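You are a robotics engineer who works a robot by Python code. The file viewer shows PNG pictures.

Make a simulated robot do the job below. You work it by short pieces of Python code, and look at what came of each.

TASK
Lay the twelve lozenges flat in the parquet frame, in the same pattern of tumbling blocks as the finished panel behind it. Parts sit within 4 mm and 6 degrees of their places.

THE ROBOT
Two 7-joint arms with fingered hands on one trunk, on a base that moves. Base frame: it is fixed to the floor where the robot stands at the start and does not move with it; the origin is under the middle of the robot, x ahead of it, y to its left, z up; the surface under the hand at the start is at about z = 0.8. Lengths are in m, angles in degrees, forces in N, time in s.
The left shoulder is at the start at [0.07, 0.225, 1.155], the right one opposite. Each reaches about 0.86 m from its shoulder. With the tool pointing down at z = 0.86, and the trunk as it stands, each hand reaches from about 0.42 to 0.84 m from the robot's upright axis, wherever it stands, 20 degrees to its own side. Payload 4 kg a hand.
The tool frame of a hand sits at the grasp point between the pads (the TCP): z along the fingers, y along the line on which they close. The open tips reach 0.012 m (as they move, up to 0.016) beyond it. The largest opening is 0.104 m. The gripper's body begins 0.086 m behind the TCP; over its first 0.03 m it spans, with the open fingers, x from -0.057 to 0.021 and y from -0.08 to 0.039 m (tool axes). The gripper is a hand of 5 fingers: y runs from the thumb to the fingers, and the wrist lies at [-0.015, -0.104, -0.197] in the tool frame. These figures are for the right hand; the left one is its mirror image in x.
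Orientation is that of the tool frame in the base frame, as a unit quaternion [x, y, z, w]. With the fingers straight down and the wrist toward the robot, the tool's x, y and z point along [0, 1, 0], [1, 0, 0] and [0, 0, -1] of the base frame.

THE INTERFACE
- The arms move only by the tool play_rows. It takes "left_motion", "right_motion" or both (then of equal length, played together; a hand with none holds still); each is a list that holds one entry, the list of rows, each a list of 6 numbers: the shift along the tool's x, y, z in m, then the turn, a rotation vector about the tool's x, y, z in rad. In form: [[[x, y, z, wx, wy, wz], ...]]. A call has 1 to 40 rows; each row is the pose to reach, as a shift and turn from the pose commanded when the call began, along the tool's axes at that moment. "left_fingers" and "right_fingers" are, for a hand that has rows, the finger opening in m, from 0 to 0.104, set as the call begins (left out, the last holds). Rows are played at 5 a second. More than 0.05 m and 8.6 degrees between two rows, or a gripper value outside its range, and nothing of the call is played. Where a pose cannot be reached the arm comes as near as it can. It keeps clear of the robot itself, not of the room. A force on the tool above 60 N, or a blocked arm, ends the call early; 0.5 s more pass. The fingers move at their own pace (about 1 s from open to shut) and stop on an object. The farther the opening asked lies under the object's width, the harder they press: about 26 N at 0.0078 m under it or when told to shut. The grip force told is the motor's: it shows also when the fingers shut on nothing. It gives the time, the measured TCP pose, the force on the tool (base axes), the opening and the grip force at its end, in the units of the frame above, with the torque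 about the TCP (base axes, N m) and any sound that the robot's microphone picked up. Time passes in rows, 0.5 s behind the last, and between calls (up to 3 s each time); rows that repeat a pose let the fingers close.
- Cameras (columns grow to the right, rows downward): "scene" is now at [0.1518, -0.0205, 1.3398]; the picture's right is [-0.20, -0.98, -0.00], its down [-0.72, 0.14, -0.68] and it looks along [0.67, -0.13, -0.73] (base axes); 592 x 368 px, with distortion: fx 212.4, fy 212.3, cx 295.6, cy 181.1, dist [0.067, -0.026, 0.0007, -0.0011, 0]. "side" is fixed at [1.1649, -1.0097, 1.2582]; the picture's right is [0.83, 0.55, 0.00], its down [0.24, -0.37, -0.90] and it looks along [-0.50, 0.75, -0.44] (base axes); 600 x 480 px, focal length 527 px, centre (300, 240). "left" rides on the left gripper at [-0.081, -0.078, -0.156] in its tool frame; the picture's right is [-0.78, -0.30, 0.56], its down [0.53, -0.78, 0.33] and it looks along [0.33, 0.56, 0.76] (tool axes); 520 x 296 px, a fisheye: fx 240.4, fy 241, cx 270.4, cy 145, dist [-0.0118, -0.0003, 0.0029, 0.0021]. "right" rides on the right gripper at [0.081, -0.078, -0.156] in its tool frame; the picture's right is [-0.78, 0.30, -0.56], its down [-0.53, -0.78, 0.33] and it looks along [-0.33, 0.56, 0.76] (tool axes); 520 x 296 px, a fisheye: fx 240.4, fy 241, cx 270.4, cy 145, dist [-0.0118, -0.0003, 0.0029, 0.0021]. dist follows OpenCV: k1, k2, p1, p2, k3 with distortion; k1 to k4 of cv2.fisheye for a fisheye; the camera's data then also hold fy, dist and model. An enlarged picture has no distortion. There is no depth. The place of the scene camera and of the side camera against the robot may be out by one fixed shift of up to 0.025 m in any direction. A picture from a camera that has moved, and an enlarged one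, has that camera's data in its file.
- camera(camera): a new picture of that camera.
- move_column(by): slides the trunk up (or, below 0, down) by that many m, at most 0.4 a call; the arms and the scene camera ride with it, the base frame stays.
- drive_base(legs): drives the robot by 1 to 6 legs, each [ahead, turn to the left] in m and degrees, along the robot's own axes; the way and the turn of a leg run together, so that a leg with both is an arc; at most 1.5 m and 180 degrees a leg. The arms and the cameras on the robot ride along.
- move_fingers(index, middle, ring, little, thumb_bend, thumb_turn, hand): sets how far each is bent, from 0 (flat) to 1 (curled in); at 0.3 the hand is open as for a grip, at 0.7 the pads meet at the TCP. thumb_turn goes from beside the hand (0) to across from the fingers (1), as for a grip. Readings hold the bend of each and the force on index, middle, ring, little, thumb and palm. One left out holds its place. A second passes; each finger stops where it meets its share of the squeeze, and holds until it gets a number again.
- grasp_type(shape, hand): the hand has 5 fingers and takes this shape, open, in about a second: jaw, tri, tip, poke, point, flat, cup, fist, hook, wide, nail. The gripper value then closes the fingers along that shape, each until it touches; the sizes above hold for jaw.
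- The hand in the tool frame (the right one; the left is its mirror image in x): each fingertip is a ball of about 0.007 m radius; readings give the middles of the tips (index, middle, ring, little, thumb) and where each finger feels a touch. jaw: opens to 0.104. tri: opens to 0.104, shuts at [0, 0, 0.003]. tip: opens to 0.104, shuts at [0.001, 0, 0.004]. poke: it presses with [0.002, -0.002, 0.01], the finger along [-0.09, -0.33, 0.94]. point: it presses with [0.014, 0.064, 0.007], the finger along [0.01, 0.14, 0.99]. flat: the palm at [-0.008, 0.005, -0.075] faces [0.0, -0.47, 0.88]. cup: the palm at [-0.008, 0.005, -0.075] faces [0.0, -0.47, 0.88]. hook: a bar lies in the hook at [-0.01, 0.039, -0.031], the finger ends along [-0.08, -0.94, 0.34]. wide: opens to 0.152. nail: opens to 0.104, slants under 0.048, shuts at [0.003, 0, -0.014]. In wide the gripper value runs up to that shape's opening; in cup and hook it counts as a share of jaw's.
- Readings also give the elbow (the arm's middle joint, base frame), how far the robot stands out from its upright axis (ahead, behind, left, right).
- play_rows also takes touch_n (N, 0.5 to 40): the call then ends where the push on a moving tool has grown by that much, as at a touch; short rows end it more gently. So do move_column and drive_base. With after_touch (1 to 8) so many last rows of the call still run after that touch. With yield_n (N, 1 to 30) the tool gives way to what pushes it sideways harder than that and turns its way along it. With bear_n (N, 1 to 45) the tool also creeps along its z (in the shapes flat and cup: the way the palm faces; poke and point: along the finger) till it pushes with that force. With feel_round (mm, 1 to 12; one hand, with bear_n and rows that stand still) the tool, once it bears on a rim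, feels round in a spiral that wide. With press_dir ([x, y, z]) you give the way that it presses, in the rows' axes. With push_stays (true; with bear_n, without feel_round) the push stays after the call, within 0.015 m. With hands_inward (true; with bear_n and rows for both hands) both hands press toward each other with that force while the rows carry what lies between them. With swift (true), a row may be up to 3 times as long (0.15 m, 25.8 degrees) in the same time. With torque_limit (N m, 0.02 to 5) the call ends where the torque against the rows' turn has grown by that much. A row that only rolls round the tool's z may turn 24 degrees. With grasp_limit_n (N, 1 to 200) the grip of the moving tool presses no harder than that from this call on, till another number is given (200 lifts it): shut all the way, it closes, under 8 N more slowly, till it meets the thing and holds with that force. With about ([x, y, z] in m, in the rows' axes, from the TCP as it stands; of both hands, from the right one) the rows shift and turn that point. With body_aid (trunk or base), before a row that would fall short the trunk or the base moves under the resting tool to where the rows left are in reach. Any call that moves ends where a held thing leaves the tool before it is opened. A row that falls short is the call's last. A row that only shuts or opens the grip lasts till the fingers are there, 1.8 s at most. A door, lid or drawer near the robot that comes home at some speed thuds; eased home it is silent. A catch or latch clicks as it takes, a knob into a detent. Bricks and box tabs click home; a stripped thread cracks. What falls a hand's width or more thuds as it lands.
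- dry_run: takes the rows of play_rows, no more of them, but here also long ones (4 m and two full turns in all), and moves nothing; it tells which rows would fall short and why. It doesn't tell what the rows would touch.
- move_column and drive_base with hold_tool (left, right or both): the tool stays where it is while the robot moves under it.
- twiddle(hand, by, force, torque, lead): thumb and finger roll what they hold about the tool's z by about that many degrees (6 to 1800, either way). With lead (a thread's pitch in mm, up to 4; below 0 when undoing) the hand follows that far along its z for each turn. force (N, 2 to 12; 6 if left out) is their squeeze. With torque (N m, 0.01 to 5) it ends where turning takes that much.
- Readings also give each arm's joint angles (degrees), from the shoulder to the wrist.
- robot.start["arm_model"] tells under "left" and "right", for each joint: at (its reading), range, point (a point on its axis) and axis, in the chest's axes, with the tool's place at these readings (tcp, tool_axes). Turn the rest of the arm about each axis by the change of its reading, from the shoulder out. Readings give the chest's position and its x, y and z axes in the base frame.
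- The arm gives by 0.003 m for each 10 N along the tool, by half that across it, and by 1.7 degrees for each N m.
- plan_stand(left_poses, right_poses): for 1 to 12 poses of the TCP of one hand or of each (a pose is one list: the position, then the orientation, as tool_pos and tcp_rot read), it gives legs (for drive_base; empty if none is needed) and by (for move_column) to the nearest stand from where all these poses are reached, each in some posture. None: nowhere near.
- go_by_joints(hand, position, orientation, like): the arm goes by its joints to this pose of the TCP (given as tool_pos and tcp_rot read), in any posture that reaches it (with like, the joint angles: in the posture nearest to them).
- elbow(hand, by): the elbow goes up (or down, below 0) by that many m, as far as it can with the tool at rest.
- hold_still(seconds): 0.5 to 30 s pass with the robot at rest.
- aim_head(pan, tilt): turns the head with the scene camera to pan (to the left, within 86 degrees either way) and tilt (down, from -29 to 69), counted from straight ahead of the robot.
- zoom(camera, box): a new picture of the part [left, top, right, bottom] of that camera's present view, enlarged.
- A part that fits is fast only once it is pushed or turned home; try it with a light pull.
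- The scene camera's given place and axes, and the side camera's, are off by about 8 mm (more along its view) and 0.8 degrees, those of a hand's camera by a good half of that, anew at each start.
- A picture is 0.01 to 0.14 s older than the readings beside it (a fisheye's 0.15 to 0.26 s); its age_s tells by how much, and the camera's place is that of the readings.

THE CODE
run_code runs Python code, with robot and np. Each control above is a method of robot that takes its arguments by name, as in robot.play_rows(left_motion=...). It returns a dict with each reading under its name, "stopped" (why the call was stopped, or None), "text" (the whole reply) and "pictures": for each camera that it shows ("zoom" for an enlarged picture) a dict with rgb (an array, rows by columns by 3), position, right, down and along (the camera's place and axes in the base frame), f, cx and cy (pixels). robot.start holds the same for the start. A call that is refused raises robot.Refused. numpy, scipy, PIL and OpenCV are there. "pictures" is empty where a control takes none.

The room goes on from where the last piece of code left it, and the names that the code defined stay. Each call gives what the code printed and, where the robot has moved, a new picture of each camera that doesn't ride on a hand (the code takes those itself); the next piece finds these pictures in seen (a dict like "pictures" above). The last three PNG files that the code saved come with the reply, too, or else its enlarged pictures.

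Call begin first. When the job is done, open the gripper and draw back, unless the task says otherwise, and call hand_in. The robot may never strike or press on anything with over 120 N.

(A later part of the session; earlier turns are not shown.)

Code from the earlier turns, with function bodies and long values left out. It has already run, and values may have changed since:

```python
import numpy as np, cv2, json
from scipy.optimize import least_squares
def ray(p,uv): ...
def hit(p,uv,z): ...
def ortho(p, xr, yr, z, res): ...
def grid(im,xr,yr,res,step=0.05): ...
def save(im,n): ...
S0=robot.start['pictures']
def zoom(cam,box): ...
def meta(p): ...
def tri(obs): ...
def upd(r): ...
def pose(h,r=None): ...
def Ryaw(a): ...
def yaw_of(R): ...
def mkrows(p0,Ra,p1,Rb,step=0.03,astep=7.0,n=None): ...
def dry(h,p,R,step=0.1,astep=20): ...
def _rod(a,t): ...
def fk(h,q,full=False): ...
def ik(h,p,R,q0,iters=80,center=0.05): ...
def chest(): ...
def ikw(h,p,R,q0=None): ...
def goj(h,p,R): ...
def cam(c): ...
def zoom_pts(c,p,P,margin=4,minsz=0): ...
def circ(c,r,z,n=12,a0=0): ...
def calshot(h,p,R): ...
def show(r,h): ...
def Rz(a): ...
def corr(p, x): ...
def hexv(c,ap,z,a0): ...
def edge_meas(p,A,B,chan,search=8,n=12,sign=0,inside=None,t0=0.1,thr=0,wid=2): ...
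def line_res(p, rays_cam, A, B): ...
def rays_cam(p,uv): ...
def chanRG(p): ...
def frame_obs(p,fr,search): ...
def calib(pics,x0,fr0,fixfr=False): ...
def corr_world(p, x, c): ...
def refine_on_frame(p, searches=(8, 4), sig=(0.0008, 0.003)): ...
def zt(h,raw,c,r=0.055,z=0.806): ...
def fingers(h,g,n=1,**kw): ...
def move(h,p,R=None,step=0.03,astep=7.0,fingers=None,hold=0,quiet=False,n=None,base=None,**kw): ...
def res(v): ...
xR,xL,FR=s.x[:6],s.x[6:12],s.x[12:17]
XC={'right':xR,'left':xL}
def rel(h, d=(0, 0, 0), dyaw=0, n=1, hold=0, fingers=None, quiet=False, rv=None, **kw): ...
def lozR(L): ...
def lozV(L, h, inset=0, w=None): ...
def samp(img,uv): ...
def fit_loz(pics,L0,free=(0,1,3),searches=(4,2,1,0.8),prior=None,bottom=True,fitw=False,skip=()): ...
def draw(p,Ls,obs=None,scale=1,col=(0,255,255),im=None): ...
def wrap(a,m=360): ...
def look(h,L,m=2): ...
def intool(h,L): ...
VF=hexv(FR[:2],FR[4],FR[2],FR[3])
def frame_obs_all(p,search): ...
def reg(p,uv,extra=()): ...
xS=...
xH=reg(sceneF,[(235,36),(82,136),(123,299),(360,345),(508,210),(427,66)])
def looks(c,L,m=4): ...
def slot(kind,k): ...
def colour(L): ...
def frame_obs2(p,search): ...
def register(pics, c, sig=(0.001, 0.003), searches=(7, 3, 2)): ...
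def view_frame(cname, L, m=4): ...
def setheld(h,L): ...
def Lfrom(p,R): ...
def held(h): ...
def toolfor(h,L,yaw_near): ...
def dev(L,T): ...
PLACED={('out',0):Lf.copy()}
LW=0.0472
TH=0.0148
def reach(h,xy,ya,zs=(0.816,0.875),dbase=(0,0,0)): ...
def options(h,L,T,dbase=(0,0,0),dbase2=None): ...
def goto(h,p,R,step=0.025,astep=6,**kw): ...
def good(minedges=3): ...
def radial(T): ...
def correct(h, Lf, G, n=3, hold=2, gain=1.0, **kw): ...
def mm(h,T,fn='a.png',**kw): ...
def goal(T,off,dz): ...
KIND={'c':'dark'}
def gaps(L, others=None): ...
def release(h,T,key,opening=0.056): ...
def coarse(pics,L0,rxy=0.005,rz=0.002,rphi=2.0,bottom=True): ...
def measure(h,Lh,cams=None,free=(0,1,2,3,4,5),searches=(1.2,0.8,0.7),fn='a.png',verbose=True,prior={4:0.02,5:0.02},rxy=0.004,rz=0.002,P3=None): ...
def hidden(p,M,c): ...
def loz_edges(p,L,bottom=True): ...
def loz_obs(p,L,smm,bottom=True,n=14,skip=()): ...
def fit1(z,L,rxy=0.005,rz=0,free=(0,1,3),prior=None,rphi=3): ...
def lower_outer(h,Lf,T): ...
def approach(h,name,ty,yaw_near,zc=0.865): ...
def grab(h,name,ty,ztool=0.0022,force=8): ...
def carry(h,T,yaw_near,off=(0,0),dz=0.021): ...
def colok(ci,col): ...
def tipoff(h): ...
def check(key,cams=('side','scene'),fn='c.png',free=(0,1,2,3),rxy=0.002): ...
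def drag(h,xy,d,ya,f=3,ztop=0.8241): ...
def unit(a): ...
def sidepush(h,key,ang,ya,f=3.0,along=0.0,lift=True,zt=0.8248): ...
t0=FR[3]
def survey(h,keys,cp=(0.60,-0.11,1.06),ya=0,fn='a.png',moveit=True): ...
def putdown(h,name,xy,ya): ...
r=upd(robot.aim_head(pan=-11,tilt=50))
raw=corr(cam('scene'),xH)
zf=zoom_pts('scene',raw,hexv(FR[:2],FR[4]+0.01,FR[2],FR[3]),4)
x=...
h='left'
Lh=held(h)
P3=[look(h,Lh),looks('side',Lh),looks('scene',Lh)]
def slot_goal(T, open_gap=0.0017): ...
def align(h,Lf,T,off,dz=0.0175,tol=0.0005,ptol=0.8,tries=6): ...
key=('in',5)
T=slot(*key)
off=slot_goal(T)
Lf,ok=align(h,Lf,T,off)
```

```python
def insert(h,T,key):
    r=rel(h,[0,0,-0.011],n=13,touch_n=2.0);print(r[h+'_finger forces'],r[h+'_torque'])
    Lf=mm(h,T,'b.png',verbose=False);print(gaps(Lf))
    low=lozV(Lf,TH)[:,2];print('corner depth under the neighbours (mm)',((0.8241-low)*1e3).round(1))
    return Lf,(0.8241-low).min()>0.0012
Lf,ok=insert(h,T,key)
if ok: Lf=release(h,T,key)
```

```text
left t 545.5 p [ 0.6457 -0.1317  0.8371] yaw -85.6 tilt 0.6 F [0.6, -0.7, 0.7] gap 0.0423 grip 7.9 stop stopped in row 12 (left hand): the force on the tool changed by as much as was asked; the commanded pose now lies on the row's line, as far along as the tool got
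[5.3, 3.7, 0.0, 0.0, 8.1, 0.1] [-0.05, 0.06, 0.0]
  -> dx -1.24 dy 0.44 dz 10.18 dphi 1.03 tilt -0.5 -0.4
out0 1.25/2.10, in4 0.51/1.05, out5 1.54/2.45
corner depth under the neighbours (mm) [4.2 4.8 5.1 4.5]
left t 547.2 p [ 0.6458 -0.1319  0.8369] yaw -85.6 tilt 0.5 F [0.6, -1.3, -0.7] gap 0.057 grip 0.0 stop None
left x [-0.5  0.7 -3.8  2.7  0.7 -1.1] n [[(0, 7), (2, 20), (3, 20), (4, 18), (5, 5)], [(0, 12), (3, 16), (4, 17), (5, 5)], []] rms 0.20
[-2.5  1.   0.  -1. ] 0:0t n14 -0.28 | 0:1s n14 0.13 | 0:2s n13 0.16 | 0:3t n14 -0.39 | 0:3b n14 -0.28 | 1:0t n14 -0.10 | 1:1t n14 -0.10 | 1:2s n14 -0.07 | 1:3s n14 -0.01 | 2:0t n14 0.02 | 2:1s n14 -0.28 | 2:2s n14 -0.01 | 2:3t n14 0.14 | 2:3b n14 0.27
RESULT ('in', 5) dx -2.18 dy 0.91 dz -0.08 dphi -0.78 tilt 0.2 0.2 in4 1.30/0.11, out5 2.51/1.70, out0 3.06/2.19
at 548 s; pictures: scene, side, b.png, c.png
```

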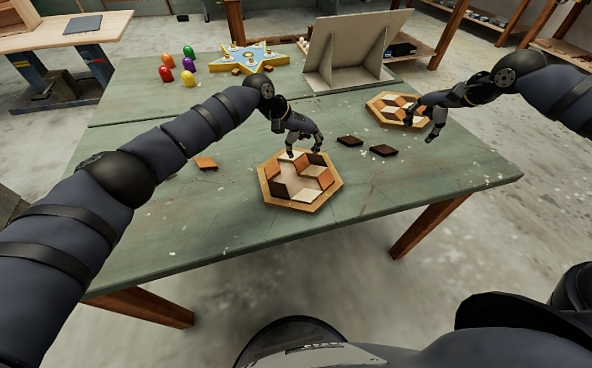

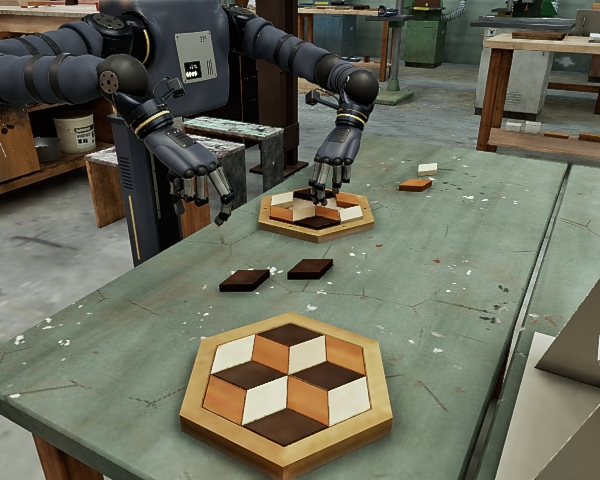

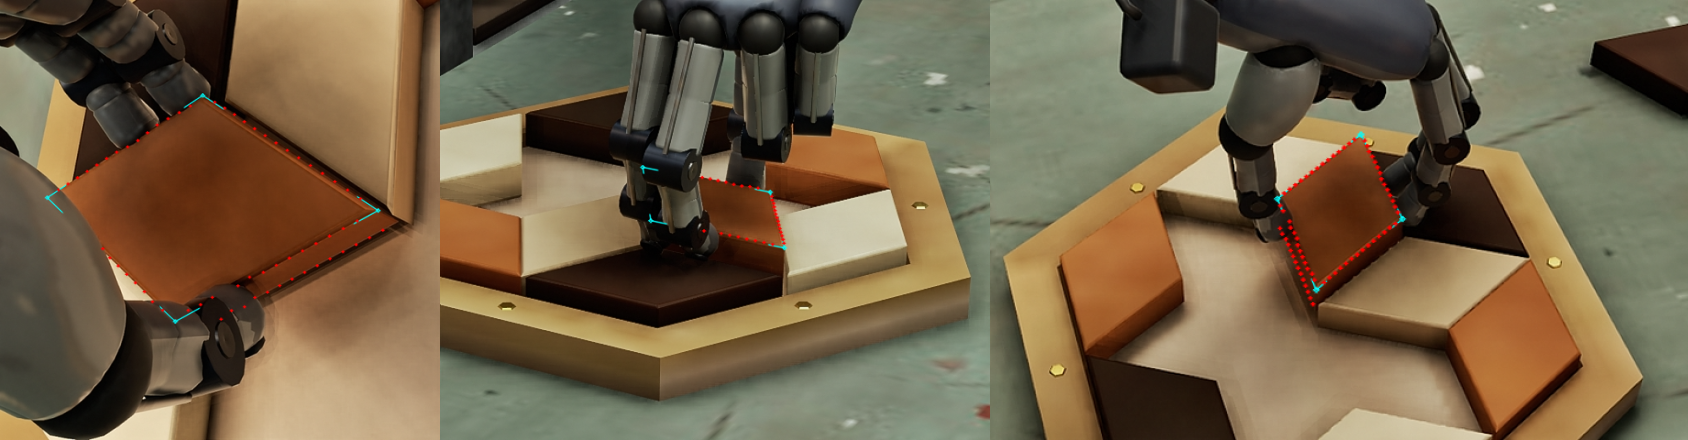

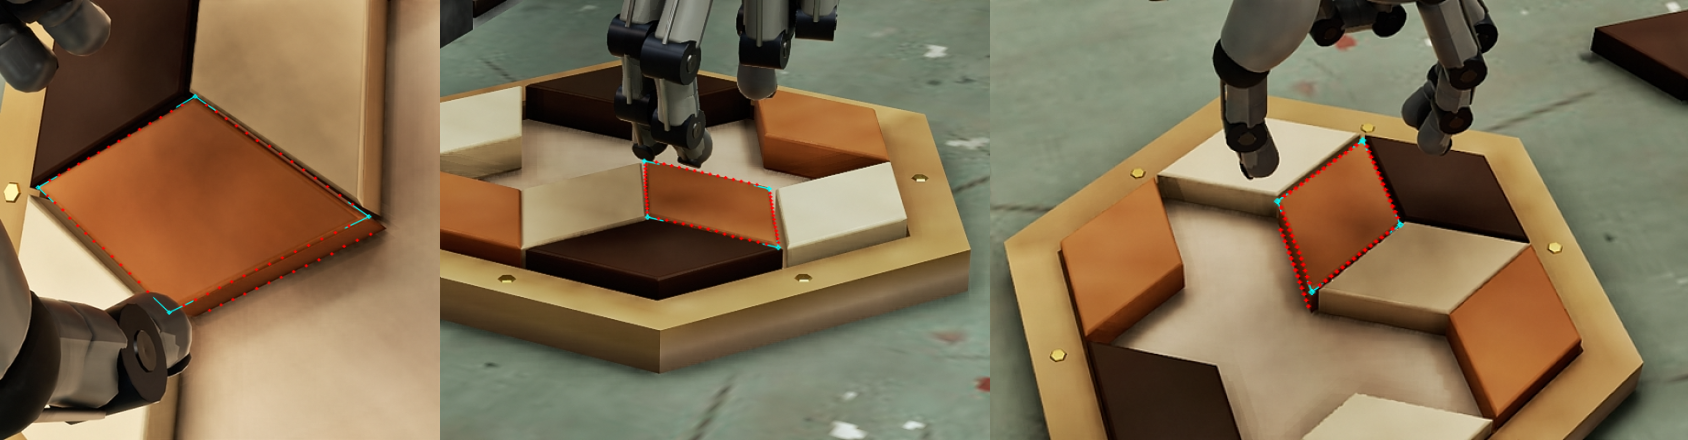

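```python
def sidepush(h,key,ang,ya,f=2.5,along=0.0,dirang=None,zt=0.8248,dist=0.012):
    L=PLACED[key];n=unit(ang);t=unit(ang+90);R=Ryaw(ya);d=unit(ang if dirang is None else dirang)
    c=L[:2]-n*(LW/2+0.007)+t*along-d*0.0045/(d@n)
    p=np.r_[c,zt]-R.apply(tipoff(h))
    p0,R0_=pose(h)
    if p0[2]<0.842: rel(h,[0,0,0.847-p0[2]],n=3,quiet=True)
    goto(h,np.r_[p[:2],0.847],R,quiet=True)
    p0,_=pose(h)
    r=rel(h,p-p0,n=6,touch_n=3,quiet=True)
    if r['stopped']: show(r,h);print('touched on the way down',r.get(h+'_touch'));rel(h,[0,0,0.02],n=3,quiet=True);return
    r=rel(h,np.r_[d*dist/(d@n),0],n=16,touch_n=f);print('   ',r[h+'_finger forces'],r.get(h+'_touch'))
    rel(h,np.r_[-n*0.004,0],n=2,quiet=True)
    rel(h,[0,0,0.024],n=3,quiet=True)
rel('left',[0,0,0.04],n=2,quiet=True)
goto('left',[0.62,0.22,0.92],Ryaw(-40))
h='right'
upd(robot.grasp_type(shape='poke',hand=h))
goto(h,[0.62,-0.11,0.88],Ryaw(55))
sidepush(h,('in',5),t0+270,55,dirang=t0+312)
rel(h,[0,0,0.03],n=2,quiet=True)
upd(robot.grasp_type(shape='tri',hand=h));fingers(h,0.066)
survey(h,[('in',4),('in',5),('out',0),('out',1),('out',5)],cp=(0.57,-0.09,1.06),ya=10)
```

```text
left t 552.7 p [0.6191 0.2191 0.9231] yaw -39.7 tilt 0.3 F [0.4, 0.2, 0.2] gap 0.0568 grip 0.1 stop None
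right t 557.6 p [ 0.6178 -0.1106  0.8799] yaw 54.8 tilt 0.3 F [0.4, 0.5, 0.3] gap 0.0 grip 0.1 stop None
right t 563.1 p [ 0.646  -0.1043  0.8269] yaw 55.3 tilt 0.1 F [1.0, 1.3, 0.1] gap 0.0 grip 0.0 stop stopped in row 13 (right hand): the force on the tool changed by as much as was asked; the commanded pose now lies on the row's line, as far along as the tool got
    [1.3, 0.1, 0.0, 0.0, 0.0, 0.0] [[-0.0004, -0.0039, 0.0023], None, None, None, None]
right t 570.9 p [ 0.6633 -0.1562  0.9034] yaw 9.8 tilt 0.2 F [0.1, 0.3, -0.3] gap 0.0658 grip 0.1 stop None
('in', 4) dx -0.85 dy -1.08 dz 0.07 dphi 0.38 tilt 0.0 0.0 out4 -0.38/0.06, out5 1.18/1.38, in5 -0.24/-0.02
('in', 5) dx -1.54 dy -1.51 dz 0.17 dphi 0.15 tilt 0.0 0.0 in4 -0.02/-0.24, out5 -0.36/-0.38, out0 3.12/3.24
('out', 0) dx 0.57 dy -0.01 dz 0.22 dphi 0.02 tilt 0.0 0.0 in5 3.24/3.12, wall5 -0.22/-0.20, wall0 -0.16/-0.14
('out', 1) dx 0.35 dy 0.22 dz 0.19 dphi 0.13 tilt 0.0 0.0 wall0 -0.19/-0.07, wall1 0.09/0.21
('out', 5) dx 0.28 dy -0.38 dz 0.12 dphi 0.17 tilt 0.0 0.0 in5 -0.38/-0.36, in4 1.39/1.18, wall4 -0.21/-0.05, wall5 -0.14/0.02
at 571 s; pictures: scene, side, a.png
```

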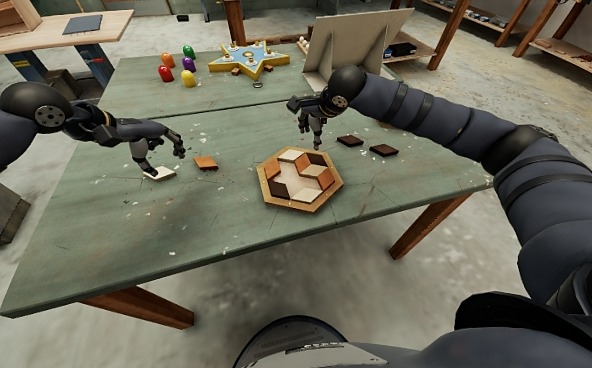

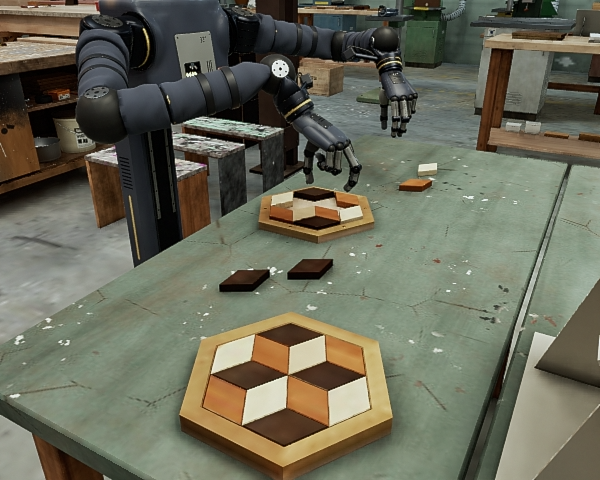

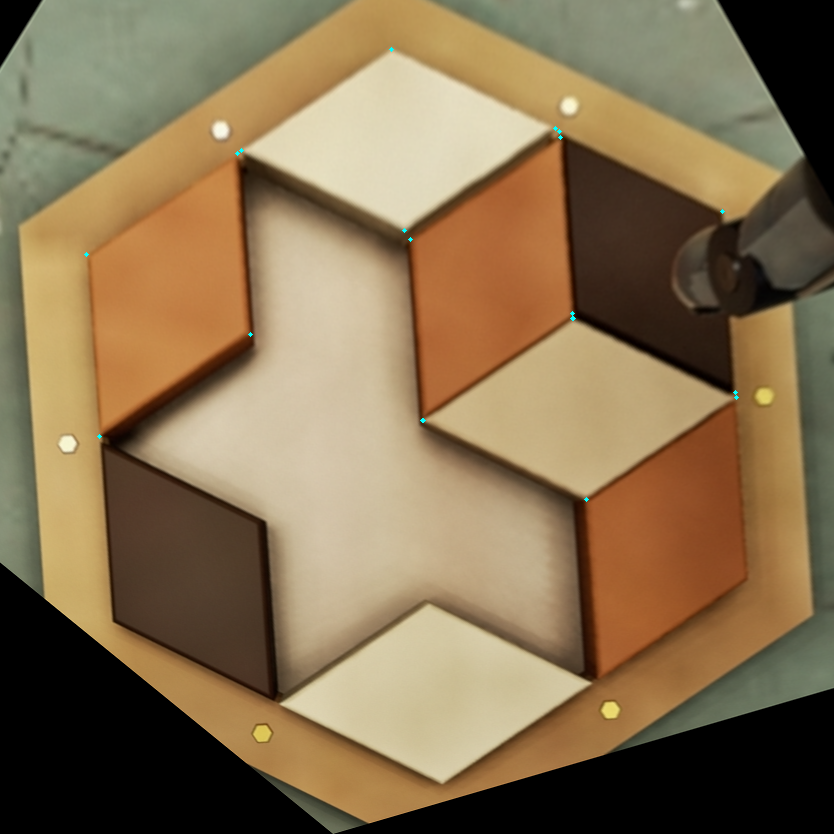

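```python
KIND['c']='dark'
approach(h,'darkR2',120,4);assert good()
grab(h,'darkR2',120,ztool=0.0024)
key=('in',0);T=slot(*key);off=slot_goal(T,0.0013)
Lf=carry(h,T,-26,off,dz=0.022);print(gaps(Lf))
Lf,ok=align(h,Lf,T,off);print(ok)
```

```text
right t 573.8 p [ 0.7288 -0.328   0.8641] yaw 4.2 tilt 0.2 F [0.6, 0.1, -0.7] gap 0.0679 grip 0.1 stop None
[ 0.7289 -0.3278  0.8143 64.26  ] 0:0t n14 -0.08 | 0:0b n14 0.08 | 0:1t n8 0.02 | 0:1b n9 0.07 | 0:2s n12 0.02 | 0:3s n14 0.01 (array([0.0004, 0.0001, 0.0498]), np.float64(60.047785931999215))
right t 574.9 p [ 0.7299 -0.3285  0.8301] yaw 4.2 tilt 0.2 F [0.9, 0.4, 0.4] gap 0.0679 grip 0.0 stop None
[ 0.7289 -0.3264  0.8145 64.3458] 0:0t n14 -0.00 | 0:0b n14 -0.02 | 0:1t n9 -0.05 | 0:1b n9 -0.05 | 0:2s n12 -0.01 | 0:3s n14 -0.02 [ 0.0022 -0.0009  0.0156] 60.13354426031401
right t 576.2 p [ 0.7286 -0.3256  0.8167] yaw 4.6 tilt 0.3 F [-0.4, 0.1, -0.3] gap 0.0606 grip 0.0 stop None
[ 0.7289 -0.327   0.8153 64.346 ] 0:0t n14 0.05 | 0:0b n14 -0.04 | 0:1t n9 -0.07 | 0:1b n9 0.04 | 0:2s n6 -0.01 | 0:3s n14 -0.01 [-0.0014  0.0002  0.0014] 59.72605996171174
right t 577.9 p [ 0.7286 -0.3259  0.8169] yaw 4.6 tilt 0.3 F [0.0, 0.2, 0.9] gap 0.0403 grip 8.3 stop None
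[4.6, 4.1, 0.0, 0.1, 8.5, 0.0] [[0.0083, 0.0219, 0.0042], [-0.0092, 0.022, 0.0043], None, None, [0.0001, -0.0254, 0.0023]]
right t 579.3 p [ 0.7288 -0.3251  0.8369] yaw 4.6 tilt 0.3 F [0.3, 0.0, -0.5] gap 0.0403 grip 7.6 stop None
[4.5, 4.1, 0.0, 0.0, 8.5, 0.0] [[0.0079, 0.0215, 0.0038], [-0.0081, 0.0224, 0.0039], None, None, [0.0004, -0.0241, 0.003]]
[ 0.728  -0.3261  0.8341 64.8249] 0:0t n14 0.12 | 0:0b n14 -0.01 | 0:1t n5 -0.05 | 0:1b n5 0.05 | 0:2s n7 0.03 | 0:3s n14 -0.01 (array([-0.0009, -0.0009,  0.0028]), np.float64(60.20501751265357))
gaps at nominal [{1: np.float64(0.85), -1: np.float64(2.06)}, {-1: np.float64(1.14)}] offset [-0.4965 -0.6402]
right t 584.4 p [ 0.644  -0.0824  0.8485] yaw -26.1 tilt 0.4 F [-0.1, -0.3, -0.4] gap 0.0403 grip 8.1 stop None
right x [ 0.  -0.3 -1.8 -0.8  0.4 -0.1] n [[(0, 20), (3, 5), (4, 9), (5, 10)], [(0, 20), (3, 11), (4, 9), (5, 11)], []] rms 0.18
[ 1.5 -0.5  1.  -1. ] 0:0t n14 0.24 | 0:0b n14 0.22 | 0:1t n5 0.02 | 0:1b n7 0.33 | 0:2s n7 -0.07 | 0:3s n14 0.16 | 1:0s n5 -0.04 | 1:1s n9 0.04 | 1:2t n13 0.15 | 1:2b n13 -0.33 | 1:3t n2 -0.22 | 1:3b n3 -0.05 | 2:0t n2 -0.07 | 2:0b n2 -0.20 | 2:1t n10 -0.27 | 2:1b n10 0.23 | 2:2s n14 0.23 | 2:3s n6 -0.12
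dx 0.99 dy -0.13 dz 22.74 dphi -0.46 tilt 0.3 0.4
out1 1.44/0.88, in5 2.25/1.67, out0 0.31/-0.15
  -> dx -0.61 dy -0.71 dz 18.24 dphi -0.27 tilt 0.4 0.1
      out1 1.77/1.38, in5 1.66/1.26, out0 1.45/1.17
True
at 586 s; pictures: scene, side, p.png, a.png, b.png
```

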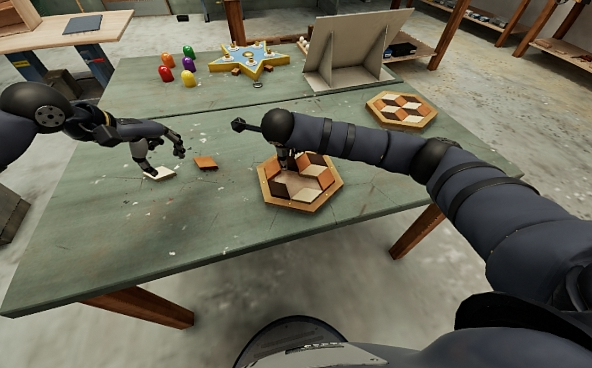

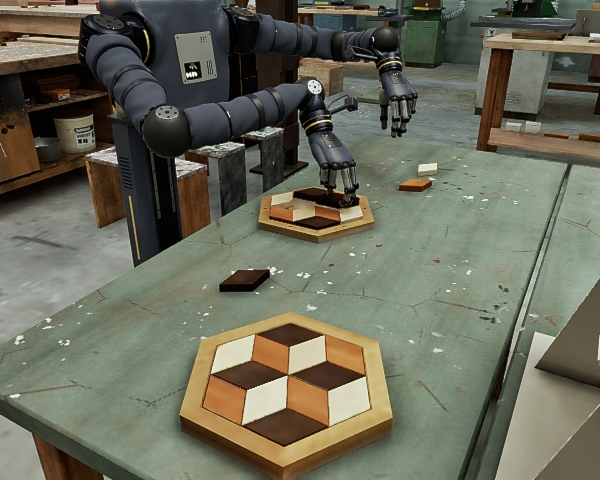

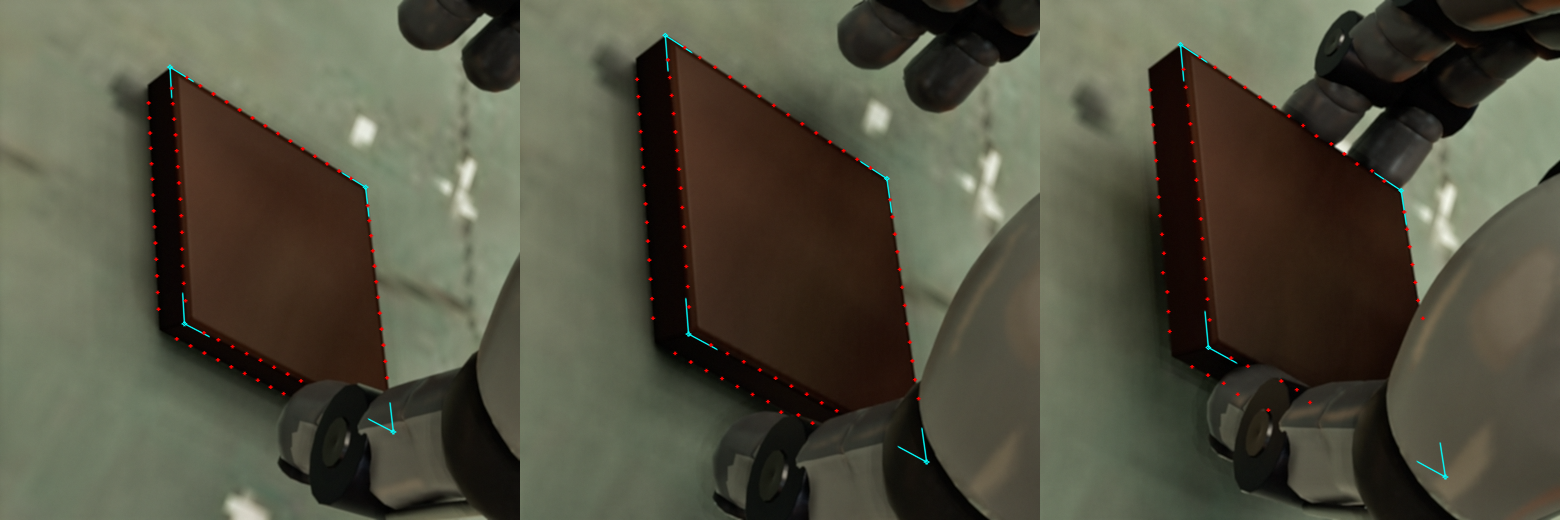

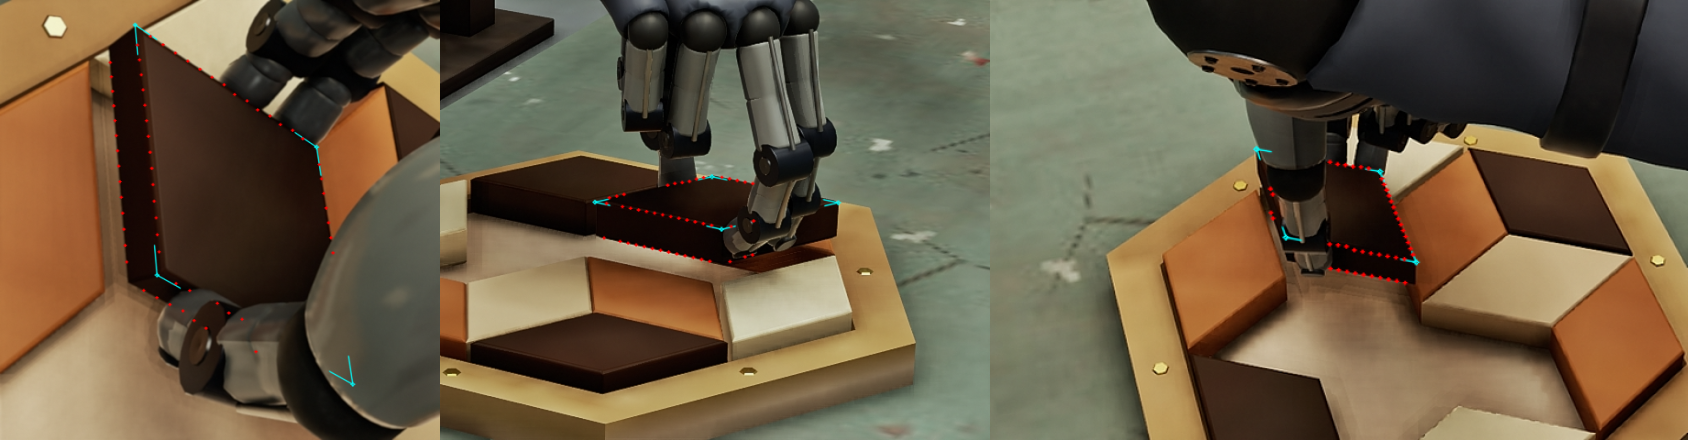

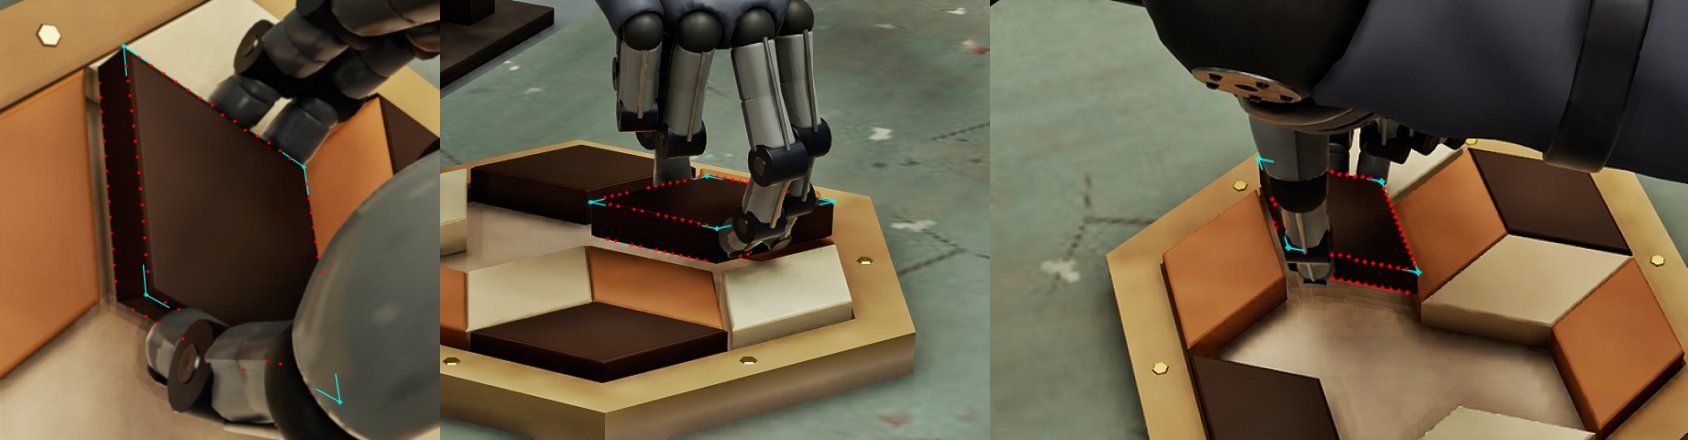

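```python
Lf,ok=insert(h,T,key)
if ok: Lf=release(h,T,key)
```

```text
right t 588.3 p [ 0.6434 -0.084   0.8376] yaw -26.1 tilt 0.3 F [0.2, -1.1, 0.0] gap 0.0407 grip 8.3 stop stopped in row 11 (right hand): the force on the tool changed by as much as was asked; the commanded pose now lies on the row's line, as far along as the tool got
[4.6, 4.2, 0.0, 0.0, 8.1, 0.0] [0.0, -0.04, 0.03]
  -> dx -1.68 dy -0.78 dz 11.90 dphi -0.11 tilt 0.4 -0.1
out1 1.65/1.41, in5 1.55/1.31, out0 2.34/2.22
corner depth under the neighbours (mm) [2.6 2.8 3.1 3. ]
right t 590.2 p [ 0.6435 -0.084   0.8375] yaw -26.1 tilt 0.3 F [-0.9, -0.8, -0.5] gap 0.0572 grip 0.0 stop None
right x [ 0.5 -0.6 -4.  -1.9 -1.7  0.8] n [[(0, 20), (3, 5), (4, 7), (5, 10)], [(0, 20), (3, 12), (4, 8), (5, 10)], []] rms 0.20
[-3.5 -2.5  0.5 -2. ] 0:0t n14 0.11 | 0:1t n6 0.01 | 0:1b n7 0.15 | 0:2s n3 -0.55 | 0:3s n14 0.09 | 1:0s n14 -0.08 | 1:1s n14 0.15 | 1:2t n14 0.23 | 1:3t n13 -0.31 | 2:0l n9 0.37 | 2:1t n14 0.08 | 2:1b n14 -0.14 | 2:2s n2 -0.12 | 2:3s n6 -0.12
RESULT ('in', 0) dx -3.57 dy -2.66 dz 0.21 dphi -1.95 tilt 0.4 -0.1 out1 4.72/2.74, in5 1.13/-0.87, out0 3.66/1.79
at 591 s; pictures: scene, side, b.png, c.png
```

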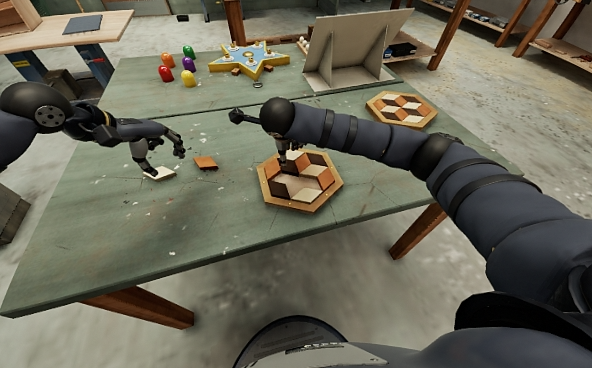

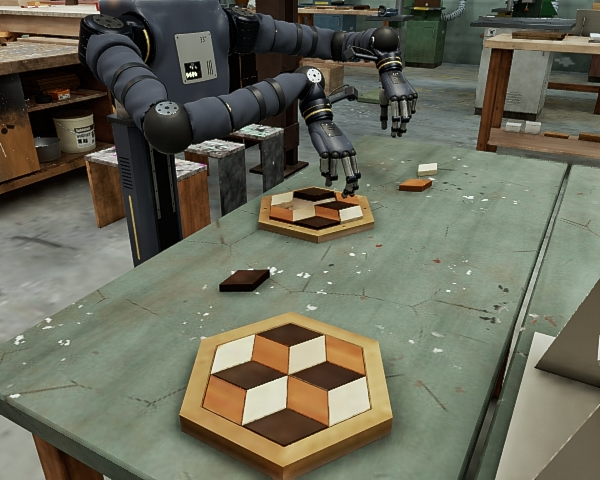

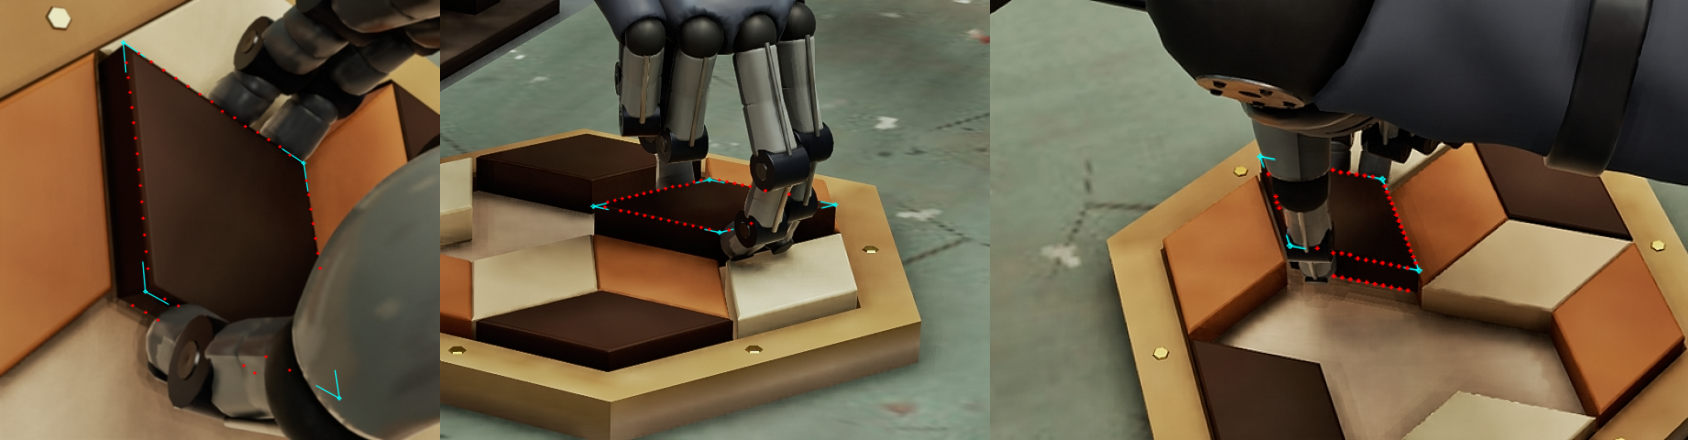

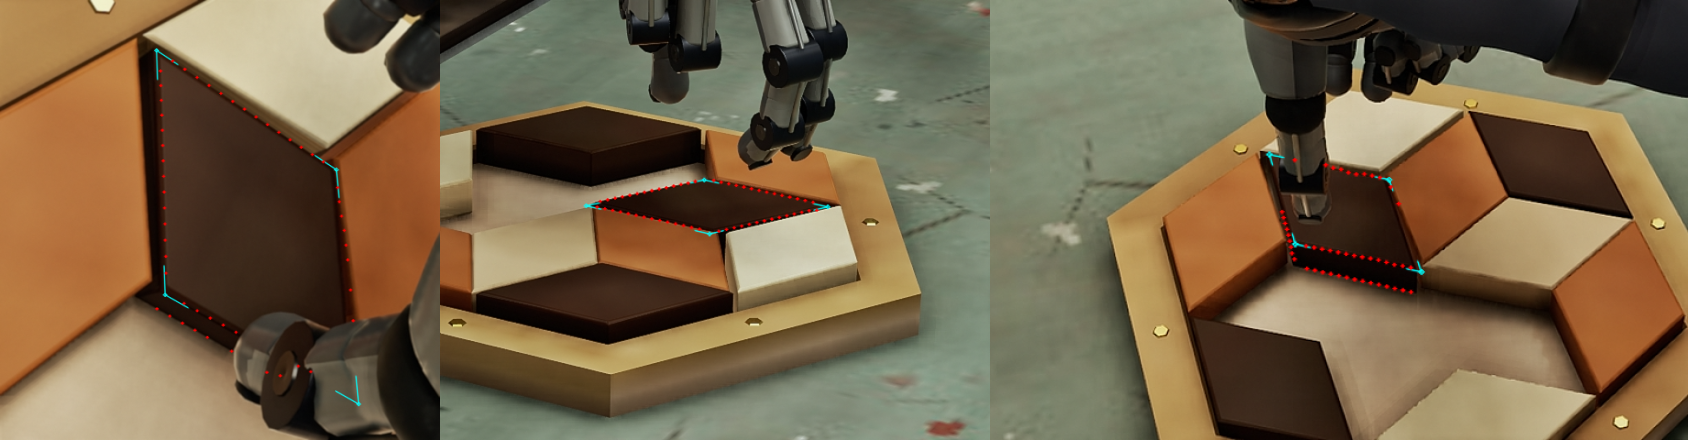

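```python
rel(h,[0,0,0.015],n=2,quiet=True)
upd(robot.grasp_type(shape='poke',hand=h))
sidepush(h,('in',0),t0+330,70,dirang=t0+372,along=-0.004,dist=0.013)
rel(h,[0,0,0.03],n=2,quiet=True)
upd(robot.grasp_type(shape='tri',hand=h));fingers(h,0.066)
PLACED[('in',0)]=slot('in',0)+[-0.0003,-0.0015,0,0,0,0]
survey(h,[('in',4),('in',5),('in',0),('out',0),('out',1),('out',2)],cp=(0.57,-0.09,1.06),ya=10)
```

```text
right t 602.5 p [ 0.6166 -0.0769  0.8269] yaw 70.2 tilt 0.5 F [-2.2, 0.7, -0.2] gap 0.0001 grip 0.0 stop stopped in row 14 (right hand): the force on the tool changed by as much as was asked; the commanded pose now lies on the row's line, as far along as the tool got
    [2.2, 0.0, 0.1, 0.1, 0.1, 0.1] [[-0.0028, 0.0011, 0.0026], None, None, None, None]
right t 610.4 p [ 0.6589 -0.1564  0.9048] yaw 10.0 tilt 0.3 F [0.4, 0.7, 0.4] gap 0.0671 grip 0.0 stop None
('in', 4) dx -0.81 dy -1.07 dz 0.04 dphi 0.40 tilt 0.0 0.0 out4 -0.34/0.13, out5 1.13/1.35, in5 -0.32/0.09
('in', 5) dx -1.60 dy -1.39 dz 0.21 dphi -0.03 tilt 0.0 0.0 in4 0.09/-0.32, out5 -0.20/-0.39, out0 3.25/3.14, in0 -0.19/-0.41
('in', 0) dx 0.35 dy -2.13 dz 0.25 dphi 0.20 tilt 0.0 0.0 out1 2.72/2.85, in5 -0.40/-0.19, out0 -0.17/-0.07
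('out', 0) dx 0.53 dy -0.00 dz 0.25 dphi 0.09 tilt 0.0 0.0 in0 -0.07/-0.17, in5 3.14/3.25, wall5 -0.23/-0.14, wall0 -0.14/-0.06
('out', 1) dx 0.37 dy 0.07 dz 0.19 dphi 0.06 tilt 0.0 0.0 in0 2.85/2.72, wall0 -0.08/-0.02, wall1 0.25/0.30
('out', 2) dx -0.23 dy 0.40 dz -0.02 dphi -0.20 tilt 0.0 0.0 wall1 0.04/-0.15, wall2 -0.03/-0.22
at 610 s; pictures: scene, side, a.png
```

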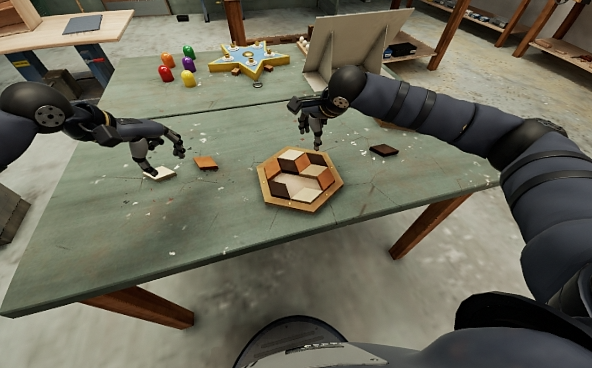

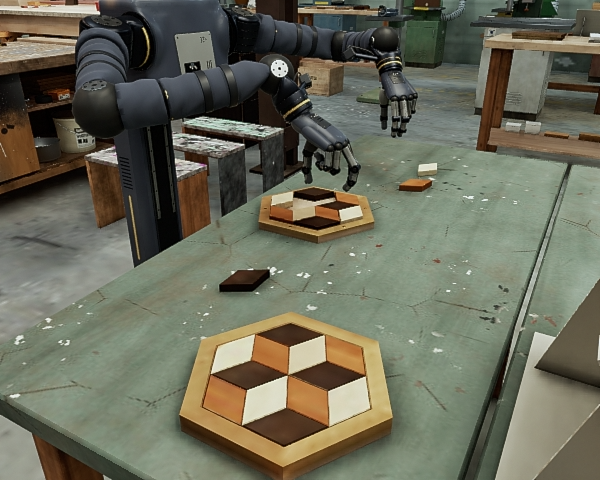

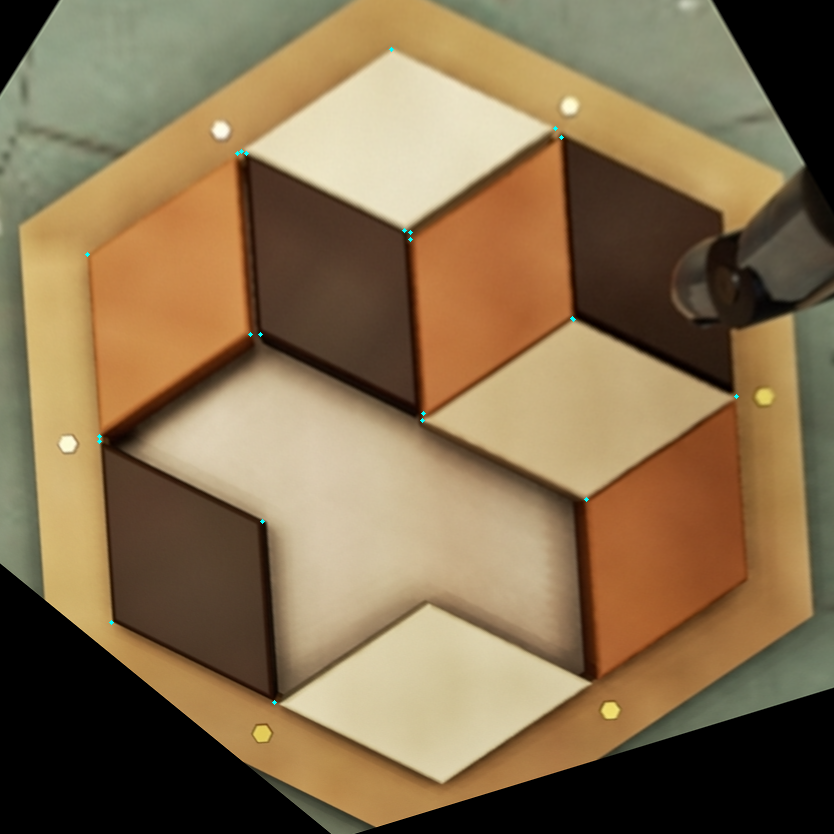

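```python
upd(robot.grasp_type(shape='poke',hand=h))
goto(h,[0.58,-0.14,0.87],Ryaw(70),quiet=True)
sidepush(h,('in',4),t0+330,70,dirang=t0+310,along=0.0)
rel(h,[0,0,0.04],n=2,quiet=True)
upd(robot.grasp_type(shape='tri',hand=h));fingers(h,0.066)
goto(h,[0.62,-0.44,0.93],Ryaw(5))
h='left';KIND['c']='cream'
approach(h,'creamL2',60,-40);assert good()
grab(h,'creamL2',60,ztool=0.0026)
key=('in',1);T=slot(*key);off=slot_goal(T,0.0010)
Lf=carry(h,T,-26,off,dz=0.022);print(gaps(Lf))
Lf,ok=align(h,Lf,T,off);print(ok)
```

```text
right t 620.4 p [ 0.5791 -0.1531  0.8256] yaw 70.1 tilt 0.2 F [-1.3, 0.7, 0.2] gap 0.0 grip 0.0 stop stopped in row 15 (right hand): the force on the tool changed by as much as was asked; the commanded pose now lies on the row's line, as far along as the tool got
    [1.6, 0.0, 0.0, 0.0, 0.0, 0.1] [[-0.0035, 0.0003, 0.0034], None, None, None, None]
right t 628.4 p [ 0.6192 -0.4401  0.9297] yaw 4.6 tilt 0.3 F [-1.1, 0.7, -0.1] gap 0.0669 grip 0.2 stop None
left t 630.8 p [0.7029 0.2998 0.8648] yaw -40.5 tilt 0.2 F [-0.8, 0.6, 0.4] gap 0.0678 grip 0.1 stop None
[ 0.7002  0.2973  0.8143 79.7429] 0:0t n11 -0.31 | 0:0b n11 0.06 | 0:1t n14 0.02 | 0:1b n14 -0.02 | 0:2s n14 0.02 | 0:3s n13 -0.00 (array([-0.0036, -0.0003,  0.0505]), np.float64(-59.799308298491525))
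left t 631.9 p [0.6998 0.2964 0.8294] yaw -40.5 tilt 0.1 F [-0.2, 0.2, 0.4] gap 0.0678 grip 0.1 stop None
[ 0.7006  0.2979  0.8143 80.0722] 0:0t n10 -0.23 | 0:0b n10 0.11 | 0:1t n12 0.19 | 0:1b n14 -0.10 | 0:2s n14 -0.02 | 0:3s n11 0.00 [ 0.0017 -0.0004  0.0151] -59.47014662090231
left t 633.2 p [0.7021 0.2981 0.8159] yaw -39.8 tilt 0.5 F [0.0, 0.3, -0.1] gap 0.0598 grip 0.0 stop None
[ 0.7013  0.297   0.8143 79.8387] 0:0t n9 0.15 | 0:0b n8 -0.15 | 0:1t n13 0.13 | 0:1b n13 -0.05 | 0:2s n14 -0.00 | 0:3s n7 -0.01 [-0.0014  0.0001  0.0015] -60.31856976759505
left t 634.8 p [0.7021 0.2982 0.816 ] yaw -39.8 tilt 0.5 F [0.8, 0.5, 1.0] gap 0.0424 grip 7.9 stop None
[3.5, 3.9, 0.0, 0.0, 7.6, 0.1] [[-0.0089, 0.0226, 0.004], [0.0079, 0.0232, 0.0035], None, None, [0.0, -0.0246, 0.0027]]
left t 636.1 p [0.7021 0.2982 0.8363] yaw -39.8 tilt 0.5 F [-0.8, 0.3, -1.7] gap 0.0424 grip 7.6 stop None
[3.5, 3.9, 0.1, 0.0, 7.4, 0.0] [[-0.009, 0.0231, 0.0036], [0.0079, 0.0233, 0.0037], None, None, [0.0008, -0.0246, 0.0026]]
[ 0.7027  0.2979  0.8353 81.4574] 0:0t n7 0.11 | 0:0b n4 -0.22 | 0:1t n12 -0.09 | 0:1b n12 0.03 | 0:2s n13 -0.07 | 0:3s n9 0.01 (array([0.0001, 0.0006, 0.001 ]), np.float64(-58.69979736290571))
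gaps at nominal [{1: np.float64(0.96), -1: np.float64(1.92)}, {-1: np.float64(0.96)}] offset [ 0.2876 -0.499 ]
left t 642.8 p [ 0.6011 -0.0649  0.846 ] yaw -27.2 tilt 0.3 F [0.0, 0.0, -0.1] gap 0.0427 grip 8.1 stop None
left x [-1.1 -0.  -0.4  2.2  3.8 -1.1] n [[(0, 5), (1, 8), (2, 13), (3, 20), (4, 20), (5, 18)], [(0, 5), (1, 10), (2, 19), (3, 20), (4, 20), (5, 19)], [(0, 4)]] rms 0.17
[-1.5  1.   0.   0. ] 0:0t n7 -0.07 | 0:0b n5 -0.11 | 0:1t n14 -0.16 | 0:1b n14 -0.20 | 0:2s n14 0.02 | 0:3s n9 0.03 | 1:0s n11 0.00 | 1:1l n14 0.05 | 1:2t n7 0.02 | 1:2b n8 -0.11 | 1:3s n5 0.06 | 2:0t n7 -0.07 | 2:0b n7 0.20 | 2:1t n13 0.46 | 2:1b n14 0.04 | 2:2s n12 -0.41 | 2:3s n6 -0.10
dx 0.27 dy -2.31 dz 20.78 dphi -0.09 tilt -0.6 1.2
out2 2.20/2.30, in0 0.82/0.55, out1 2.08/1.93
  -> dx 0.36 dy 1.23 dz 18.34 dphi -0.89 tilt 0.3 0.2
      out2 1.28/0.63, in0 2.86/1.83, out1 0.21/-0.68
  -> dx 0.77 dy -0.61 dz 17.84 dphi -0.52 tilt 0.8 0.6
      out2 2.21/1.90, in0 1.42/0.73, out1 0.82/0.26
True
at 645 s; pictures: scene, side, p.png, a.png, b.png
```

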